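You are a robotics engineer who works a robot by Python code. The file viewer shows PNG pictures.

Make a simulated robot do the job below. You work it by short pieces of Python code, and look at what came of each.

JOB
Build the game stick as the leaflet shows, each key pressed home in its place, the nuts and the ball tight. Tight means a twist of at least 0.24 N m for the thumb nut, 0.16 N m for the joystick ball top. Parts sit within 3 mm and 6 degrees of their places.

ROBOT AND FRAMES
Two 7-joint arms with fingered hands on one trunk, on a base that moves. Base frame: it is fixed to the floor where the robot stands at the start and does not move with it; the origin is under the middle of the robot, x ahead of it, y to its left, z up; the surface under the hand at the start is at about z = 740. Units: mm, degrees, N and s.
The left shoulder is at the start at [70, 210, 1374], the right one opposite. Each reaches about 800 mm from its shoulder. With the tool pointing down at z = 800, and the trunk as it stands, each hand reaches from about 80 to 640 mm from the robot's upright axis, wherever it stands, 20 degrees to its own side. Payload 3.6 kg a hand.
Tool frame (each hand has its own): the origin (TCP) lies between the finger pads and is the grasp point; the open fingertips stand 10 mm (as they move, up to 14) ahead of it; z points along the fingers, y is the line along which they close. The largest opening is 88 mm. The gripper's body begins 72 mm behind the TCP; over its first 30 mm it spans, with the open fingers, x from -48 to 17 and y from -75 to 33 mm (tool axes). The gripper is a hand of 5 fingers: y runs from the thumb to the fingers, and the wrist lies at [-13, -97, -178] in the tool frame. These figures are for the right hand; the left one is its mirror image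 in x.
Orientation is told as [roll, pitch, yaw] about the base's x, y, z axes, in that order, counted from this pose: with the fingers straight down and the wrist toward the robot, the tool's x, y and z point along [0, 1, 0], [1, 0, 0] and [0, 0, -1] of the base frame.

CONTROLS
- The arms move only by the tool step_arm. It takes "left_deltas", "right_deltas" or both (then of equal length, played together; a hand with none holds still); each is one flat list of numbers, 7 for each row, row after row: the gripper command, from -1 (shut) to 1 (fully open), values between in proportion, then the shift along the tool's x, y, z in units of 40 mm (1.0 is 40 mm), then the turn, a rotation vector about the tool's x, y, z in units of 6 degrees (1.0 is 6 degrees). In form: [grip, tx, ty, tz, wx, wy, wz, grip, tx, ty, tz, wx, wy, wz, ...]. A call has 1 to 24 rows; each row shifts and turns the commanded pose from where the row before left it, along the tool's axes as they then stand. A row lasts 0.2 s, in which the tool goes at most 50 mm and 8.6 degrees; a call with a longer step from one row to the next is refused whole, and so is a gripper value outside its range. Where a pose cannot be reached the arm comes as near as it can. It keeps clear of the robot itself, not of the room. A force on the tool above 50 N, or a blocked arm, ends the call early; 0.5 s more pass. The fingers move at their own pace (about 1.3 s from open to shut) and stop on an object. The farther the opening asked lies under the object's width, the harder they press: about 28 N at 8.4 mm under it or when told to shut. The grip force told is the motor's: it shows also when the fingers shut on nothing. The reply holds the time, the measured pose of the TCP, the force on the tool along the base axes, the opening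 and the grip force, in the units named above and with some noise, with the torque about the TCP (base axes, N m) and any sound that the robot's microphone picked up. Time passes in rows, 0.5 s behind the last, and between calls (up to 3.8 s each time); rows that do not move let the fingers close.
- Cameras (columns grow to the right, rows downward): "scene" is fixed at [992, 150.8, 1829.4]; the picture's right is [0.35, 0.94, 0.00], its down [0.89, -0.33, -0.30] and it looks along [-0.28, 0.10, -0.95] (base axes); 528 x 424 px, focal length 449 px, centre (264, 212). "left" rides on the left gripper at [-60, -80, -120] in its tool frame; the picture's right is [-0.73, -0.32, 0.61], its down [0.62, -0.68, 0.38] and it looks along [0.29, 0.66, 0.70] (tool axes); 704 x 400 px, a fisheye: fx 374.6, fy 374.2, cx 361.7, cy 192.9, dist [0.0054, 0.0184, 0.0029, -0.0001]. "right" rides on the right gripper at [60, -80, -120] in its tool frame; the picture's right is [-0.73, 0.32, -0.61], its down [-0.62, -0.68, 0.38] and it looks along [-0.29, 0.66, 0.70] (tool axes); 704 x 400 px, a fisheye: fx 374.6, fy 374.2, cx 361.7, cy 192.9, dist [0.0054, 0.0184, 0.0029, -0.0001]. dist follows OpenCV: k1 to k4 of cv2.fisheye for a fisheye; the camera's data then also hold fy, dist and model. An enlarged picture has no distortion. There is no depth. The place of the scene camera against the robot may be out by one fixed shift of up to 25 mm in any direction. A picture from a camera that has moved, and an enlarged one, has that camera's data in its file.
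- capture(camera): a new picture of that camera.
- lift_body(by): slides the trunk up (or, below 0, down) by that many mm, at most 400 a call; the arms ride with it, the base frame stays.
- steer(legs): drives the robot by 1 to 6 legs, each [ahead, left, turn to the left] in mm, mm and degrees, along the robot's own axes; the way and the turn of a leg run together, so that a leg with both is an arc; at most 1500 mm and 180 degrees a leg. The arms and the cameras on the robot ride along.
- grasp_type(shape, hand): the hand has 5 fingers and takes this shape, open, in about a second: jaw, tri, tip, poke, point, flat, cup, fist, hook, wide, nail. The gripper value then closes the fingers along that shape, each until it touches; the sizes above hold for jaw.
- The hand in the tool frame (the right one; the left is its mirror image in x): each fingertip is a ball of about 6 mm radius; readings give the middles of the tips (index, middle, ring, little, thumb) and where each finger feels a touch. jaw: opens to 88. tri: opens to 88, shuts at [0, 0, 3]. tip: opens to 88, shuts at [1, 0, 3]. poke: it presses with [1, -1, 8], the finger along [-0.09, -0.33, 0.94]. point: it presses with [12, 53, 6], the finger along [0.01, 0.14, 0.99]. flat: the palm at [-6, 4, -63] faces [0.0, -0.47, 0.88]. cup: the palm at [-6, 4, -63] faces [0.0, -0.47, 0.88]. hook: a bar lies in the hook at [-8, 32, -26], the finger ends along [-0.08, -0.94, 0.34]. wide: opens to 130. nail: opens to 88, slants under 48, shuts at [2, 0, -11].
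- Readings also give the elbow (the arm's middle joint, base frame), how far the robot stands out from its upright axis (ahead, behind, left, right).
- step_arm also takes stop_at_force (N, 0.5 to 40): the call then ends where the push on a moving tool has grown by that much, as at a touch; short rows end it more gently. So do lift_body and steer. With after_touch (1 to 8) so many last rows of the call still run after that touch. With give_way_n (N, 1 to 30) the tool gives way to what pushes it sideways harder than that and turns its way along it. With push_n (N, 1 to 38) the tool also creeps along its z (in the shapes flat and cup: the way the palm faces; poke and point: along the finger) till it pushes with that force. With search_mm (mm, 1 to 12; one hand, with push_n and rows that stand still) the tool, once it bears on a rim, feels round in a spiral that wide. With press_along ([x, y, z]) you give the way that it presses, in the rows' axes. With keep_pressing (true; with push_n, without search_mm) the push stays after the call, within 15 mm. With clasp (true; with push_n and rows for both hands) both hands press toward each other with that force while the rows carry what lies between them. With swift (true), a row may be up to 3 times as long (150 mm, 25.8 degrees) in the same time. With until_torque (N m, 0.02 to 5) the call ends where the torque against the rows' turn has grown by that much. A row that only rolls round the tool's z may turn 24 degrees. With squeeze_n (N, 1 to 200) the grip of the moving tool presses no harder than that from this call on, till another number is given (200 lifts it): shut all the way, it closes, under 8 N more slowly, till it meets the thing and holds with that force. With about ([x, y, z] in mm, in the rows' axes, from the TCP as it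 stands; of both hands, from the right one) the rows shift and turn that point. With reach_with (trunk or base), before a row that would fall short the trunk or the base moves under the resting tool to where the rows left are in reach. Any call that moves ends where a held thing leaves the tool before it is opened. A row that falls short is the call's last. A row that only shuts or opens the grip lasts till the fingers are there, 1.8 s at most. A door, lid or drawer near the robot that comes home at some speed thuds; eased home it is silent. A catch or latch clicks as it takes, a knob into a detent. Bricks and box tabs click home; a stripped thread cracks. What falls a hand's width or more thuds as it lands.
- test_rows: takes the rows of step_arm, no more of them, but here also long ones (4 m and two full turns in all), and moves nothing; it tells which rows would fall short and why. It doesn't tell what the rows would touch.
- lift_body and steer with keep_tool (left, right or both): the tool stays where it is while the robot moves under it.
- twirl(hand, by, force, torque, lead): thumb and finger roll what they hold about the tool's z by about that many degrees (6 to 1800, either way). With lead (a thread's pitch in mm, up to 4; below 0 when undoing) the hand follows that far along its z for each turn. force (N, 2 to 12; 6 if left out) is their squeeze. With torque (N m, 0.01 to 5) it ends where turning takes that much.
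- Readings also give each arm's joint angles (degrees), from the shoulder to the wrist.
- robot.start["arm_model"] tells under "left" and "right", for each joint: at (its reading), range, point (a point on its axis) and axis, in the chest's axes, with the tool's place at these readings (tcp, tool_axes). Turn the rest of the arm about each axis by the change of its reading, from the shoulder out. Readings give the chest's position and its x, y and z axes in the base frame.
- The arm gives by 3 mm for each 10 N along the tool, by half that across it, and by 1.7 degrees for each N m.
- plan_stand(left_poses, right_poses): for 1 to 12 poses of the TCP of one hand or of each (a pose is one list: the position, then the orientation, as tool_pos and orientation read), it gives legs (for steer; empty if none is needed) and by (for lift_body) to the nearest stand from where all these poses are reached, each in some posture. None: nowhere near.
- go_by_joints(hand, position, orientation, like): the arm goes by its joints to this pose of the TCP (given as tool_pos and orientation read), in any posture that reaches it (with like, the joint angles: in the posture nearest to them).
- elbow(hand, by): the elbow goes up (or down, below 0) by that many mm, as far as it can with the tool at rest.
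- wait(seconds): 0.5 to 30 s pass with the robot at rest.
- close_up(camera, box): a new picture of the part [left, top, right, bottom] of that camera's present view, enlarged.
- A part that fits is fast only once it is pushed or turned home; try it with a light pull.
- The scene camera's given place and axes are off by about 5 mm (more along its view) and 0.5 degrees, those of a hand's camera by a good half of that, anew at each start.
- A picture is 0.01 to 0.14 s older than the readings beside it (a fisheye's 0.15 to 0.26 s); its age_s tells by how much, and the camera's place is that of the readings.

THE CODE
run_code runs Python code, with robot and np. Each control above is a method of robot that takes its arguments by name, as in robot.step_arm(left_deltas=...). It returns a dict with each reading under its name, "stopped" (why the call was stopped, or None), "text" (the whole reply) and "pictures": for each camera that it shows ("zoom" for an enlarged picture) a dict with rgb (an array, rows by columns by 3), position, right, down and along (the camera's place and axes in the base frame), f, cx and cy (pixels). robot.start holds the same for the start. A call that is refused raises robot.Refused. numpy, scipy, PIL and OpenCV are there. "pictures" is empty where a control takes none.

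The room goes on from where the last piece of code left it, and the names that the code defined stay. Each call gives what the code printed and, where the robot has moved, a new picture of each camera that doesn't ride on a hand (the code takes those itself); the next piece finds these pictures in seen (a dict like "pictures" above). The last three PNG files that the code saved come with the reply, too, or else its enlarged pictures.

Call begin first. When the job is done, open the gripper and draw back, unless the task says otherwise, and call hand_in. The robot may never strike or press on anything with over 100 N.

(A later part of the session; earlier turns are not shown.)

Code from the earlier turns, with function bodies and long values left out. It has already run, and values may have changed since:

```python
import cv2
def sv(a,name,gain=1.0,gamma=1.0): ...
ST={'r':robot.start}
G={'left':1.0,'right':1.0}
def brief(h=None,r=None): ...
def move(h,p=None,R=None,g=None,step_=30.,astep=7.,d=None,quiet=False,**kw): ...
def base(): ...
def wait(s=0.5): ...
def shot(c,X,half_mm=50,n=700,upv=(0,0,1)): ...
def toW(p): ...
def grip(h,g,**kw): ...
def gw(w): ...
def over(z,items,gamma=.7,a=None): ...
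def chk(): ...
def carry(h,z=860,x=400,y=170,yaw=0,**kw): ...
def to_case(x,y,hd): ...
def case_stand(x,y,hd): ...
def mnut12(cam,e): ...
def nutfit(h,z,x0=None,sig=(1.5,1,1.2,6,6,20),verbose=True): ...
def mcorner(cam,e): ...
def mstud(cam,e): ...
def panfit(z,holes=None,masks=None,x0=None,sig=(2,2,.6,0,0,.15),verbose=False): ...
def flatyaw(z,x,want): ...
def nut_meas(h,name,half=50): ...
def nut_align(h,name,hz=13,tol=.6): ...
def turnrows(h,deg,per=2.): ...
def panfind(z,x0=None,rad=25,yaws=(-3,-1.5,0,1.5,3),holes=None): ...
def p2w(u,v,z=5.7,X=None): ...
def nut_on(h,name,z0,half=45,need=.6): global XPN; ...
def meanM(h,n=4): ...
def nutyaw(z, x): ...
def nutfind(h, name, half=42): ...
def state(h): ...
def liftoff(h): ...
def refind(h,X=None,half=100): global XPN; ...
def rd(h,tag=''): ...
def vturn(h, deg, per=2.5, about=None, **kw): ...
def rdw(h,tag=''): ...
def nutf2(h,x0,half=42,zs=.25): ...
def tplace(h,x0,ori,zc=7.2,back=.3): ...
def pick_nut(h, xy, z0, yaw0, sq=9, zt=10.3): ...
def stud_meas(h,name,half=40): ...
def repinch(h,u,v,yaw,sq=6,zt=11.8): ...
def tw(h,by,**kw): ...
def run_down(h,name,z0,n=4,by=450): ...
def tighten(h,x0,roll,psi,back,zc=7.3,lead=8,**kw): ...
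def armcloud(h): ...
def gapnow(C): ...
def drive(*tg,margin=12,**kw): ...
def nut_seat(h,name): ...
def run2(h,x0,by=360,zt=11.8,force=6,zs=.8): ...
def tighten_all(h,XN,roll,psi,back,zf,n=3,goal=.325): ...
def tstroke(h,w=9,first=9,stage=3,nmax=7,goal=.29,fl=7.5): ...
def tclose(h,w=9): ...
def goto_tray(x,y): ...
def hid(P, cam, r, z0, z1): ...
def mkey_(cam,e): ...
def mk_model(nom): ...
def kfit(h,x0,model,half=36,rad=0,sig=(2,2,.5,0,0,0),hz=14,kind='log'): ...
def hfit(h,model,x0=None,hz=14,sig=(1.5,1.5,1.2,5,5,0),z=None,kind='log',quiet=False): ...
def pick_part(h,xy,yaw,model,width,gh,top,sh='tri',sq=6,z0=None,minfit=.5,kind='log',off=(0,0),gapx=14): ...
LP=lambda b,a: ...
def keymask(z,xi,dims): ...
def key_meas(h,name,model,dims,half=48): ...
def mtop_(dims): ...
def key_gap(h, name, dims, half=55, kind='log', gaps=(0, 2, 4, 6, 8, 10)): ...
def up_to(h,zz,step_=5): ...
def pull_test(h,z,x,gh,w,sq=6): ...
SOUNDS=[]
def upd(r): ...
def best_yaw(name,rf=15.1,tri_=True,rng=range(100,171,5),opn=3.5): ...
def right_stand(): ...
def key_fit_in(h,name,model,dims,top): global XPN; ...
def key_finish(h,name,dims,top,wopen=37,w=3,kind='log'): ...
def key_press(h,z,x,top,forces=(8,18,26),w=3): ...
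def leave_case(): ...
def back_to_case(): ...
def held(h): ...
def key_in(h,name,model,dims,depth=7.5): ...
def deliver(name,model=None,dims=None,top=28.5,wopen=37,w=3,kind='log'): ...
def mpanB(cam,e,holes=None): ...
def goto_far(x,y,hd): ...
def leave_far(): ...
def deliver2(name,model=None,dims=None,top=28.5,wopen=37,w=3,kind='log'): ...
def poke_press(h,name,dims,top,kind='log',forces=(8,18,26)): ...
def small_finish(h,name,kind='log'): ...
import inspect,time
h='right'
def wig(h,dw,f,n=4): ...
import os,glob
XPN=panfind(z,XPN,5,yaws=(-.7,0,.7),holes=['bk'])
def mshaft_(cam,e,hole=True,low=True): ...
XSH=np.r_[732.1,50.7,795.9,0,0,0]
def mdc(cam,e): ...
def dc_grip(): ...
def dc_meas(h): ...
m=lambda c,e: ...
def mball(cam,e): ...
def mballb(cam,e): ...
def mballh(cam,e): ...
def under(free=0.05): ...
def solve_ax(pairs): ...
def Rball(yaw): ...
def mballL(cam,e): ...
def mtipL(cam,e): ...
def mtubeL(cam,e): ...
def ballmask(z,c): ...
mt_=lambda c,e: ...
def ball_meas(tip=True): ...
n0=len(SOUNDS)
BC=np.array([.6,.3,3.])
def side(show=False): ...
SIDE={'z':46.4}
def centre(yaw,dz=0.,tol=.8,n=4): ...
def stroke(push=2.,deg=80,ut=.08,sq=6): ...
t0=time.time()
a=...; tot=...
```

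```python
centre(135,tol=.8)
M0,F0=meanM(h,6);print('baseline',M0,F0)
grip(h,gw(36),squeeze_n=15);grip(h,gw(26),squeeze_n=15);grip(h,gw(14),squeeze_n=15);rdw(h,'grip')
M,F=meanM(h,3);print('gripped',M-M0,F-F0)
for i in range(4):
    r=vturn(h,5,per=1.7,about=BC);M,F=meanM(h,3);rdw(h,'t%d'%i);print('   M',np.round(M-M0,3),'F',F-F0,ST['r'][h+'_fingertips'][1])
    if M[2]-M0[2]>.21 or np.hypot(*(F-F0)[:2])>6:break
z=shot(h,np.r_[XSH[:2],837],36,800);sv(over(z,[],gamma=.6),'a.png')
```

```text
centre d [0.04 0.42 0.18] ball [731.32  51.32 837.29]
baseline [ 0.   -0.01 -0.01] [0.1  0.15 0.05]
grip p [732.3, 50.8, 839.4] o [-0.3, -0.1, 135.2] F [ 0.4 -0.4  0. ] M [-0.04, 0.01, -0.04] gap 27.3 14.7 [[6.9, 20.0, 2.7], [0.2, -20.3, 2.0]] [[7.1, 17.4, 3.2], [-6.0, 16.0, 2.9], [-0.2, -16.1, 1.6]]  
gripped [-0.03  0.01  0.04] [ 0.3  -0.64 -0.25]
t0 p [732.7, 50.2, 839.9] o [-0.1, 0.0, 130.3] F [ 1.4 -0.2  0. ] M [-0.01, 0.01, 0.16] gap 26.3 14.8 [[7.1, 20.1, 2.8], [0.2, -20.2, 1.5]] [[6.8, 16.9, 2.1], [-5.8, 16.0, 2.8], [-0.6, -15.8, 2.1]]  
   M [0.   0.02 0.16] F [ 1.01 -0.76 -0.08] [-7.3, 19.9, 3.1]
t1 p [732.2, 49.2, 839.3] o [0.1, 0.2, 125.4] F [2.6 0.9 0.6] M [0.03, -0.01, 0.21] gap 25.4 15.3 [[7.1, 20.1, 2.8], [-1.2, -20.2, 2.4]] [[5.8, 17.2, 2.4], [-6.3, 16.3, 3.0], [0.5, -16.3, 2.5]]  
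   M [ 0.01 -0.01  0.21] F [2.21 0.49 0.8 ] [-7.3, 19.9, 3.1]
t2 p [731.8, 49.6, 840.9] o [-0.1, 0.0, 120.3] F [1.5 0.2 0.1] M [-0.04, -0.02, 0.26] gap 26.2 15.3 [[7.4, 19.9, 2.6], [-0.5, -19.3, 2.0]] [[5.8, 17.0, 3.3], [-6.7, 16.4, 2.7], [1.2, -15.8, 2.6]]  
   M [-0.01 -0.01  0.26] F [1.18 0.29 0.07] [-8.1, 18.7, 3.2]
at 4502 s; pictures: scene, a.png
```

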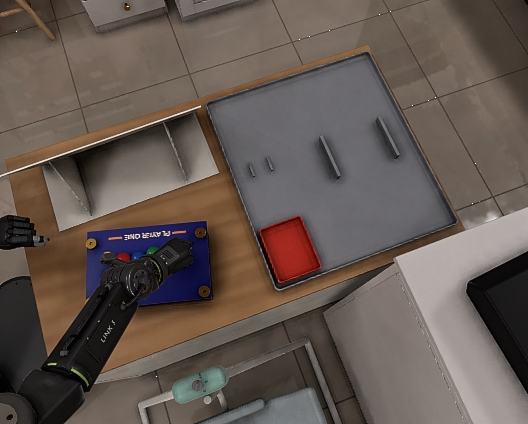

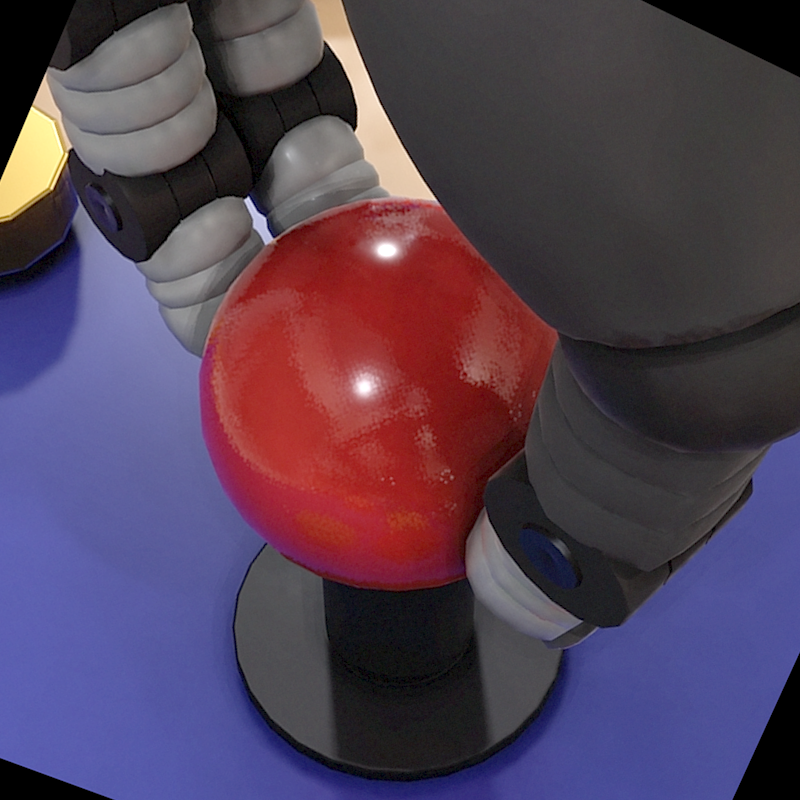

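```python
M,F=meanM(h,6);print('held torque',M-M0,F-F0,SOUNDS[n0:])
grip(h,gw(38),squeeze_n=15);grip(h,gw(50));rdw(h,'open')
up_to(h,890,8);wait();zz,a=side()
zL=shot('left',[725,0,810],130,1400);sv(over(zL,[],gamma=.7)[450:950],'b.png');sv(a,'a.png');print(SOUNDS[n0:])
```

```text
held torque [-0.01  0.    0.23] [1.45 0.23 0.22] []
open p [731.4, 49.7, 841.0] o [0.1, 0.0, 119.9] F [-0.1  0.   0. ] M [0.0, -0.01, 0.0] gap 49.8 0.1 [[7.9, 31.6, 2.7], [-0.5, -30.5, 3.5]] []  
ball centre over panel 41.37 flat over shoulder -0.03 lateral 0.18 inl 0.93 0.67
[]
at 4510 s; pictures: scene, b.png, a.png
```

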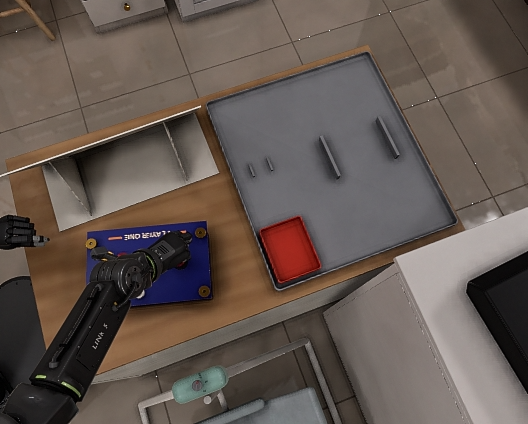

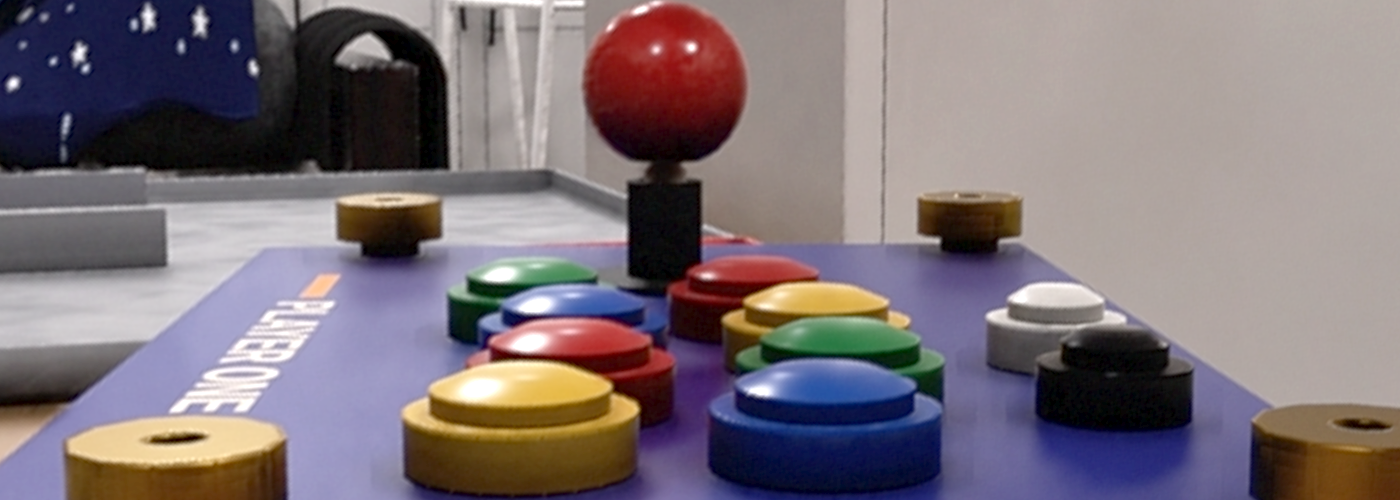

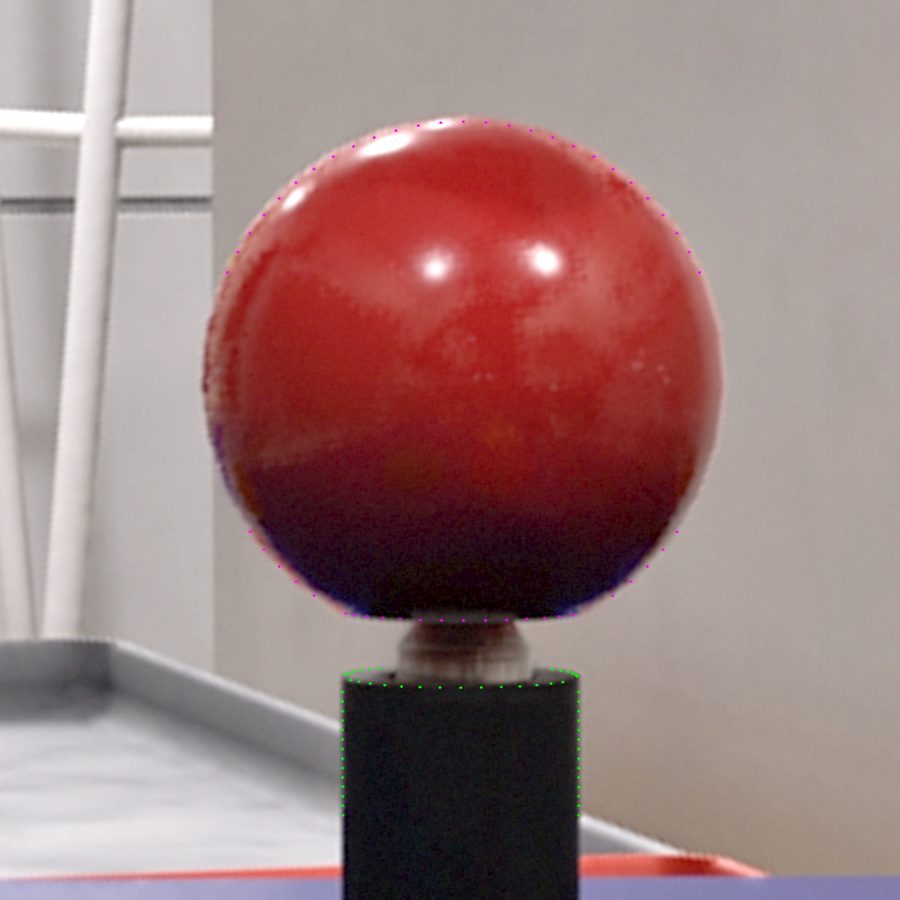

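```python
from PIL import Image
fs=sorted([f for f in glob.glob('pics/*.png') if int(os.path.basename(f).split('_')[0])<70 and 'scene' not in f],key=lambda f:int(os.path.basename(f).split('_')[0]))
T_=[]
for f in fs[:42]:
    im=cv2.resize(np.array(Image.open(f).convert('RGB')),(240,200));cv2.putText(im,os.path.basename(f)[:-4],(3,18),0,.6,(255,255,0),2);T_.append(im)
while len(T_)%7:T_.append(np.zeros((200,240,3),np.uint8))
sv(np.vstack([np.hstack(T_[i:i+7]) for i in range(0,len(T_),7)]),'a.png')
```

```text
at 4510 s; pictures: a.png
```

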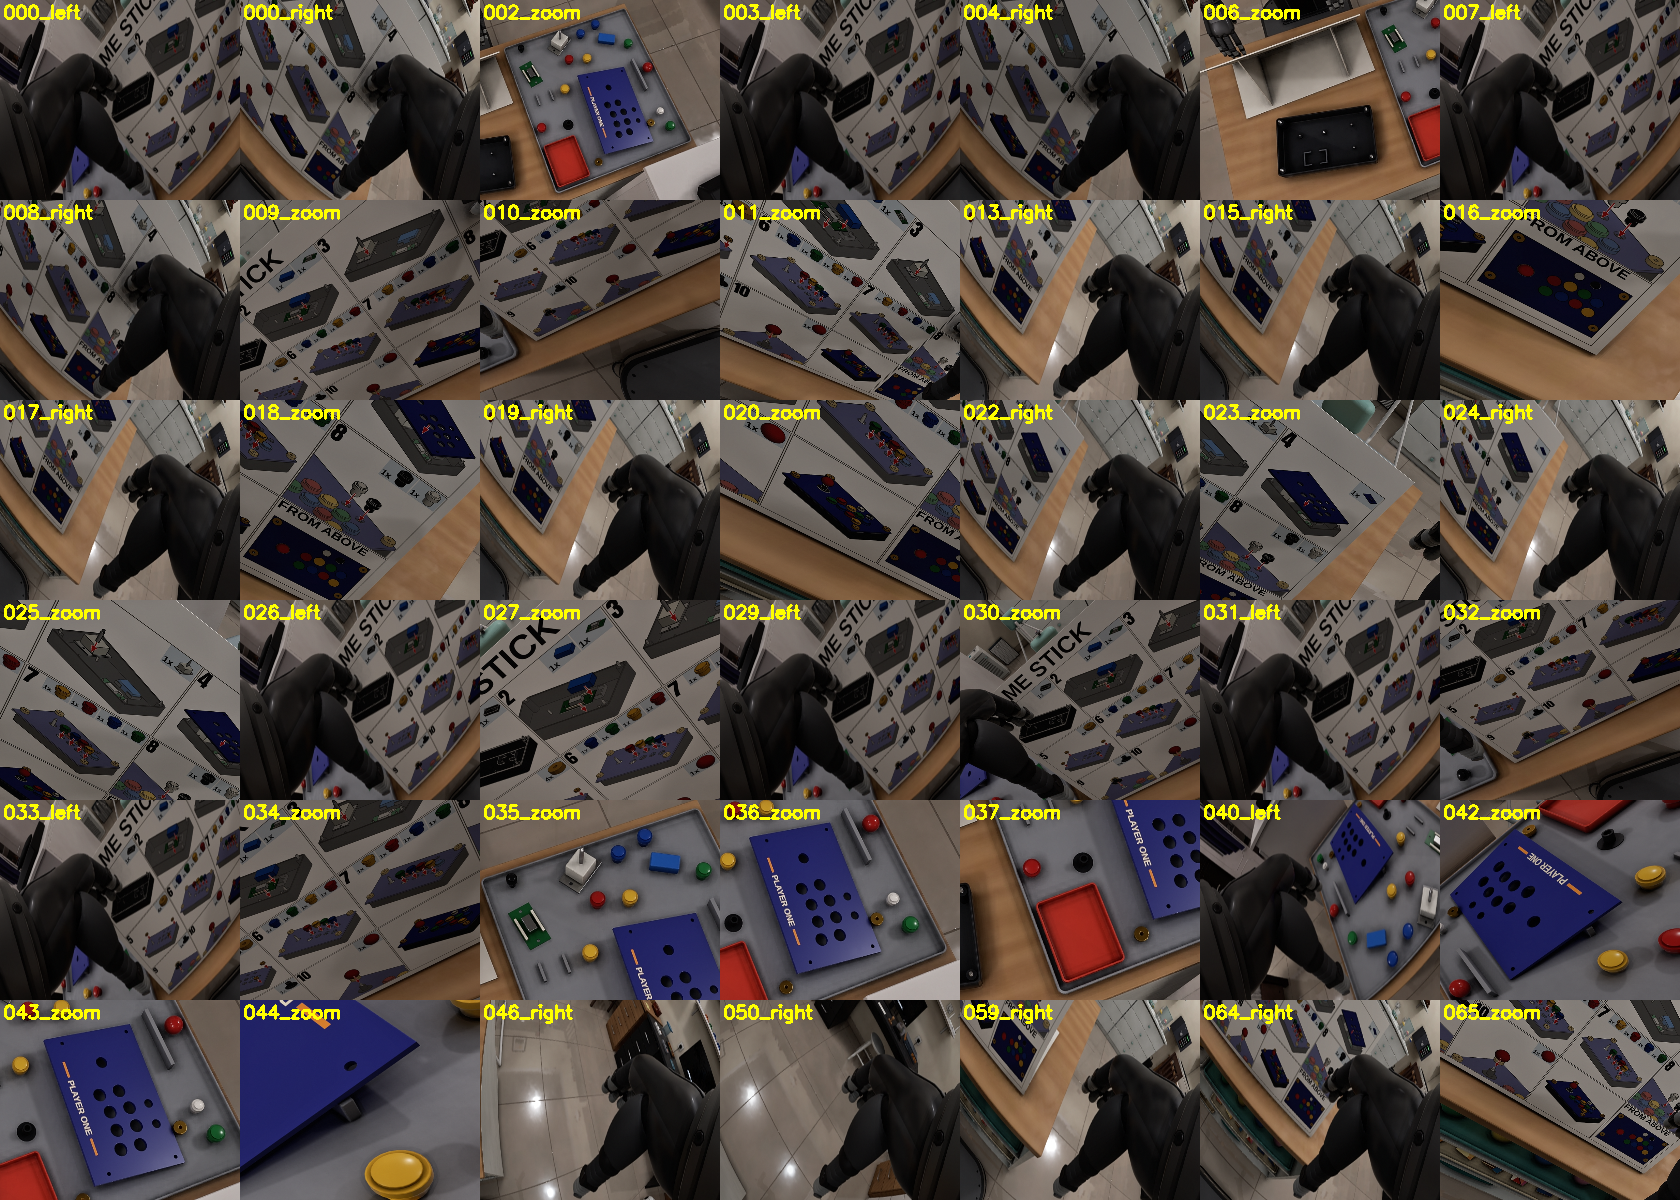

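```python
up_to(h,900,10);move(h,[745,-90,930],[0,0,112],step_=20);wait()
z=shot(h,[718,-23,800],175,1000);XPN=panfind(z,XPN,5,yaws=(-.7,0,.7),holes=[]);print('case',XPN,'moved',np.hypot(XPN[0]-699.6,XPN[1]-.9))
A1=(255*(np.array(Image.open('pics/016_zoom.png').convert('RGB'))/255.)**.55).astype(np.uint8)
sv(np.hstack([cv2.resize(A1,(900,900)),cv2.resize(over(z,[],gamma=.65),(900,900))]),'a.png')
carry(h,z=900,step_=20)
move('left',[600,-230,895],[0,-55,72],step_=12,quiet=True);move('left',toW([410,40,895]),[0,-35,base()[2]-20],step_=20,quiet=True);print(gapnow(armcloud('left')))
```

```text
right pos [745.0, -90.8, 928.9] ori [-0.3, -0.1, 112.3] F [0.1, 0.0, 0.2] M [0.0, -0.03, 0.03] gap 49.9 gf 0.0 q [94, 65, -116, 124, 40, -56, 76] | t 4513.3
panel [718.85 -23.31 789.54   0.     0.    75.62] 257 0.46
case [718.85 -23.31 789.54   0.     0.    75.62] moved 30.9367127532668
right pos [704.4, -195.2, 900.2] ori [0.3, -0.1, 111.8] F [0.4, 0.1, -0.1] M [-0.01, -0.02, 0.01] gap 49.9 gf 0.1 q [86, 57, -116, 139, 27, -74, 98] | t 4516.0
45.107684425175535
at 4519 s; pictures: scene, a.png
```

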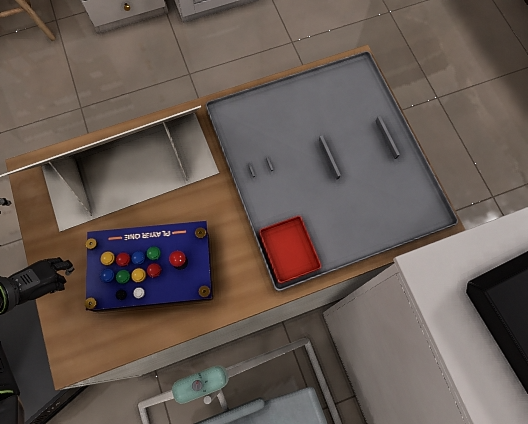

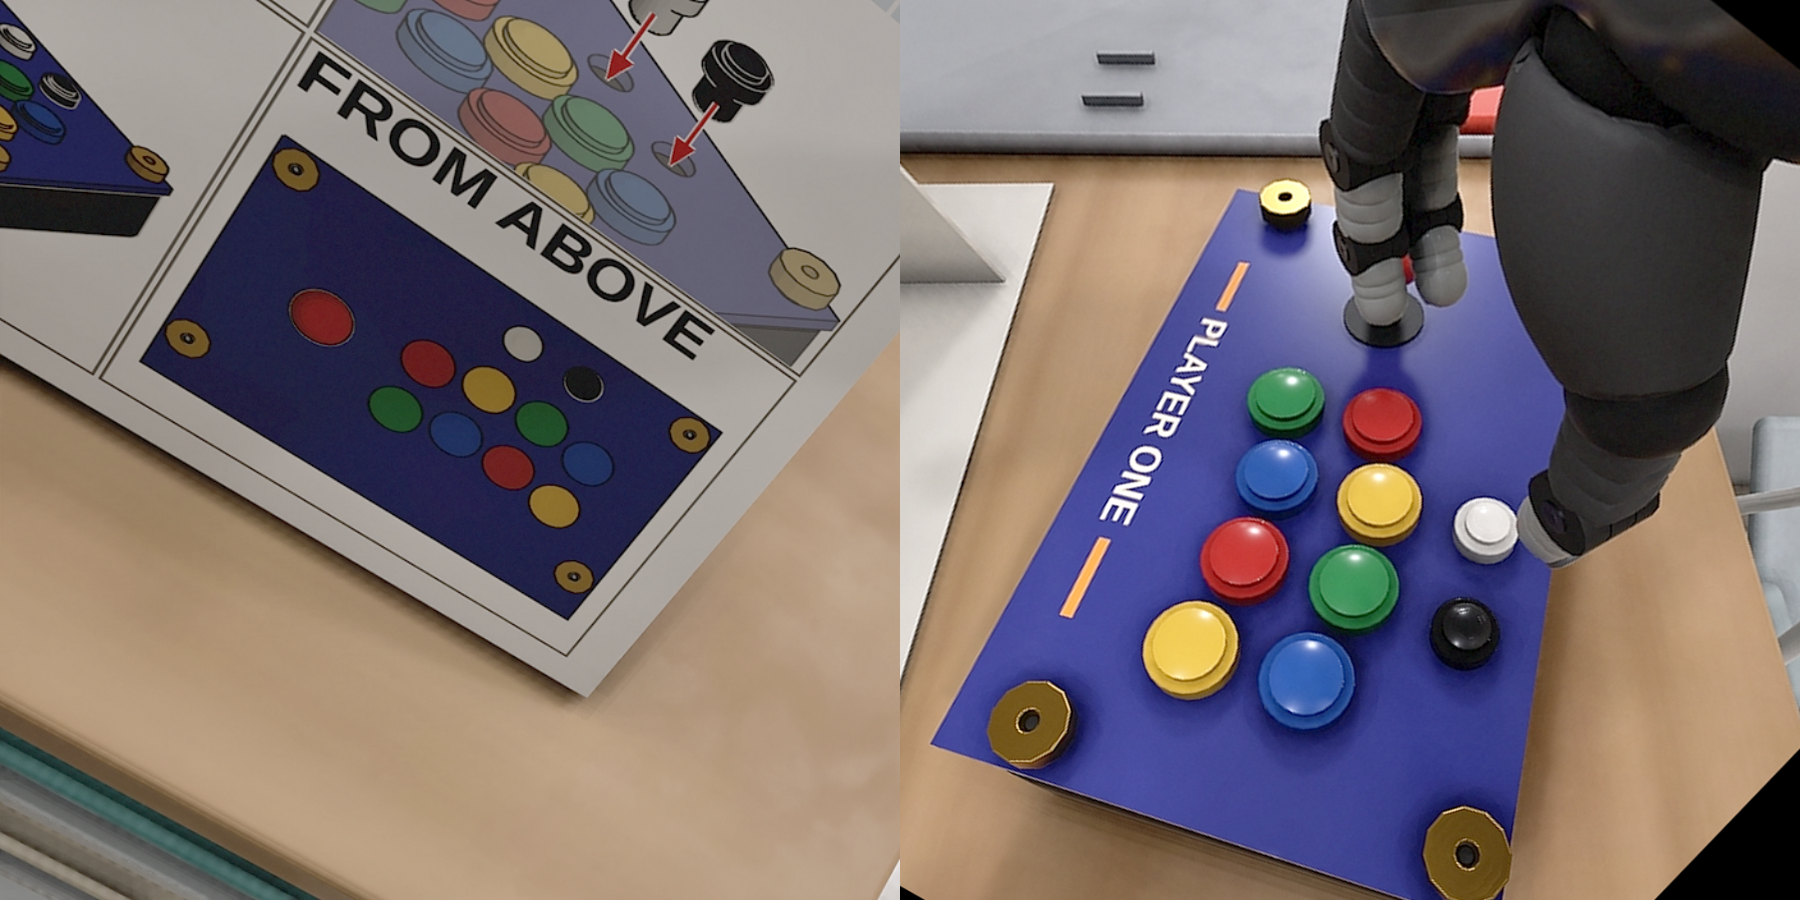

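```python
carry('left',z=900,step_=20,quiet=True)
b=base();drive((700,-660,112),quiet=True);drive((700,-790,112))
robot.step_arm(left_deltas=[1,0,0,0,0,0,0],right_deltas=[1,0,0,0,0,0,0]);G['left']=G['right']=1;wait(1)
brief('left');brief('right')
s0=np.array(Image.open('pics/000_scene.png').convert('RGB'));s1=robot.capture(camera='scene')['pictures']['scene']['rgb']
sv(np.hstack([cv2.resize(s0,None,fx=1.7,fy=1.7),cv2.resize(s1,None,fx=1.7,fy=1.7)]),'a.png');print(SOUNDS[-4:])
```

```text
base [ 702.  -788.1  112. ] t 4525.3
left pos [392.9, -480.3, 901.7] ori [0.4, -0.3, 112.4] F [0.2, 0.3, 0.5] M [0.02, 0.02, -0.03] gap 87.9 gf 0.0 q [60, 60, -87, 139, 24, -81, 84] | t 4531.4
right pos [706.6, -350.7, 897.7] ori [0.2, -0.1, 111.6] F [0.7, 0.7, -0.3] M [-0.03, -0.01, 0.02] gap 81.4 gf 0.0 q [86, 57, -116, 138, 26, -73, 98] | t 4531.4
[(3491.9, 'snap'), (3591.4, 'snap'), (3749.3, 'snap'), (3859.1, 'snap')]
at 4532 s; pictures: scene, a.png
```

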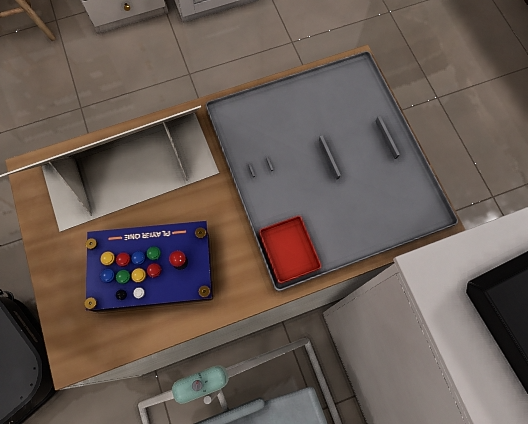

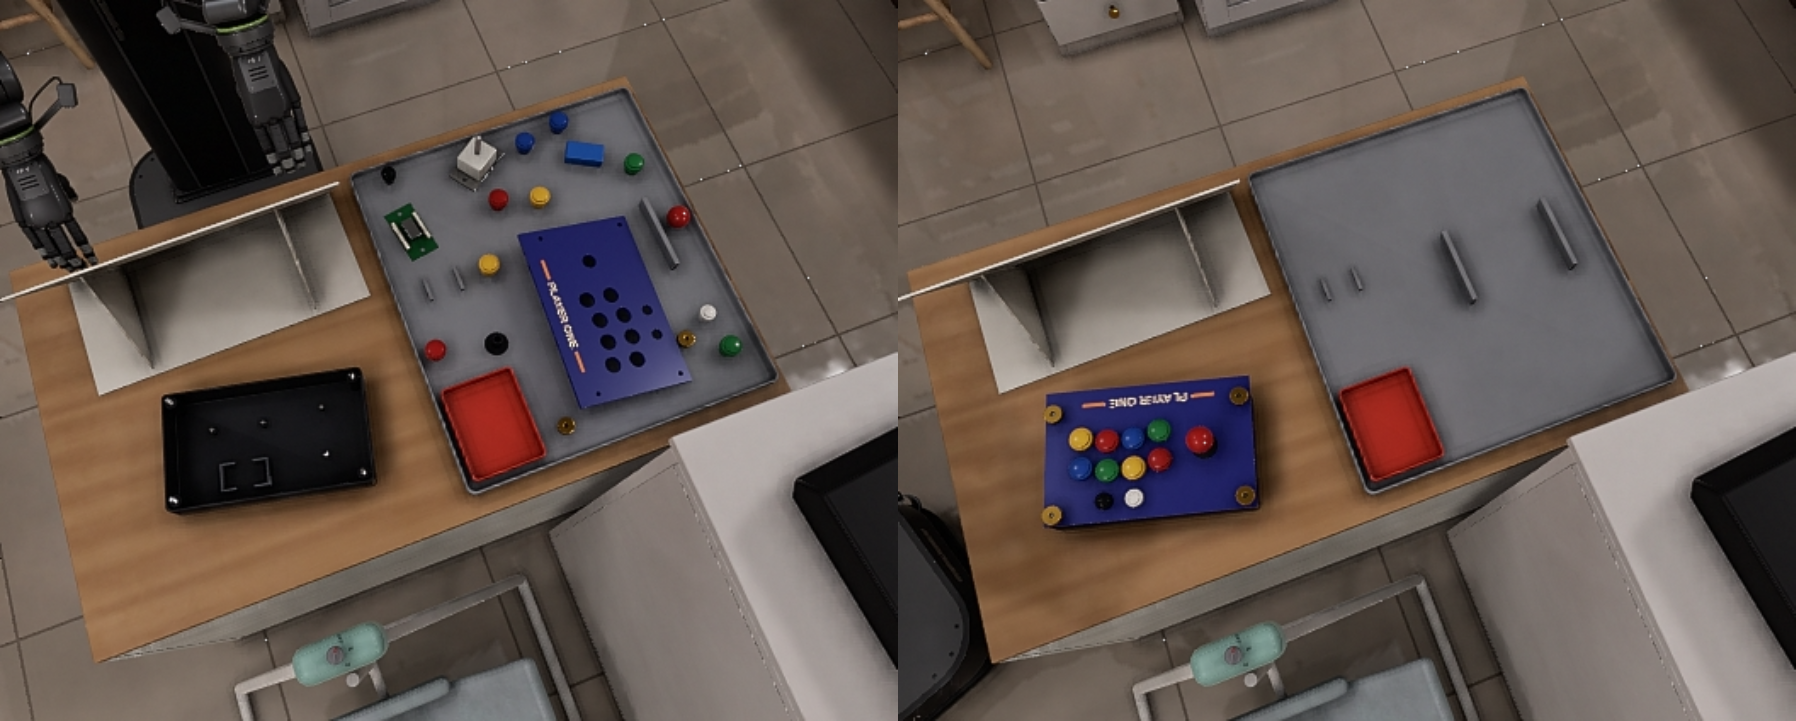

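Request:
hand_in()

```text
Handed in.
```

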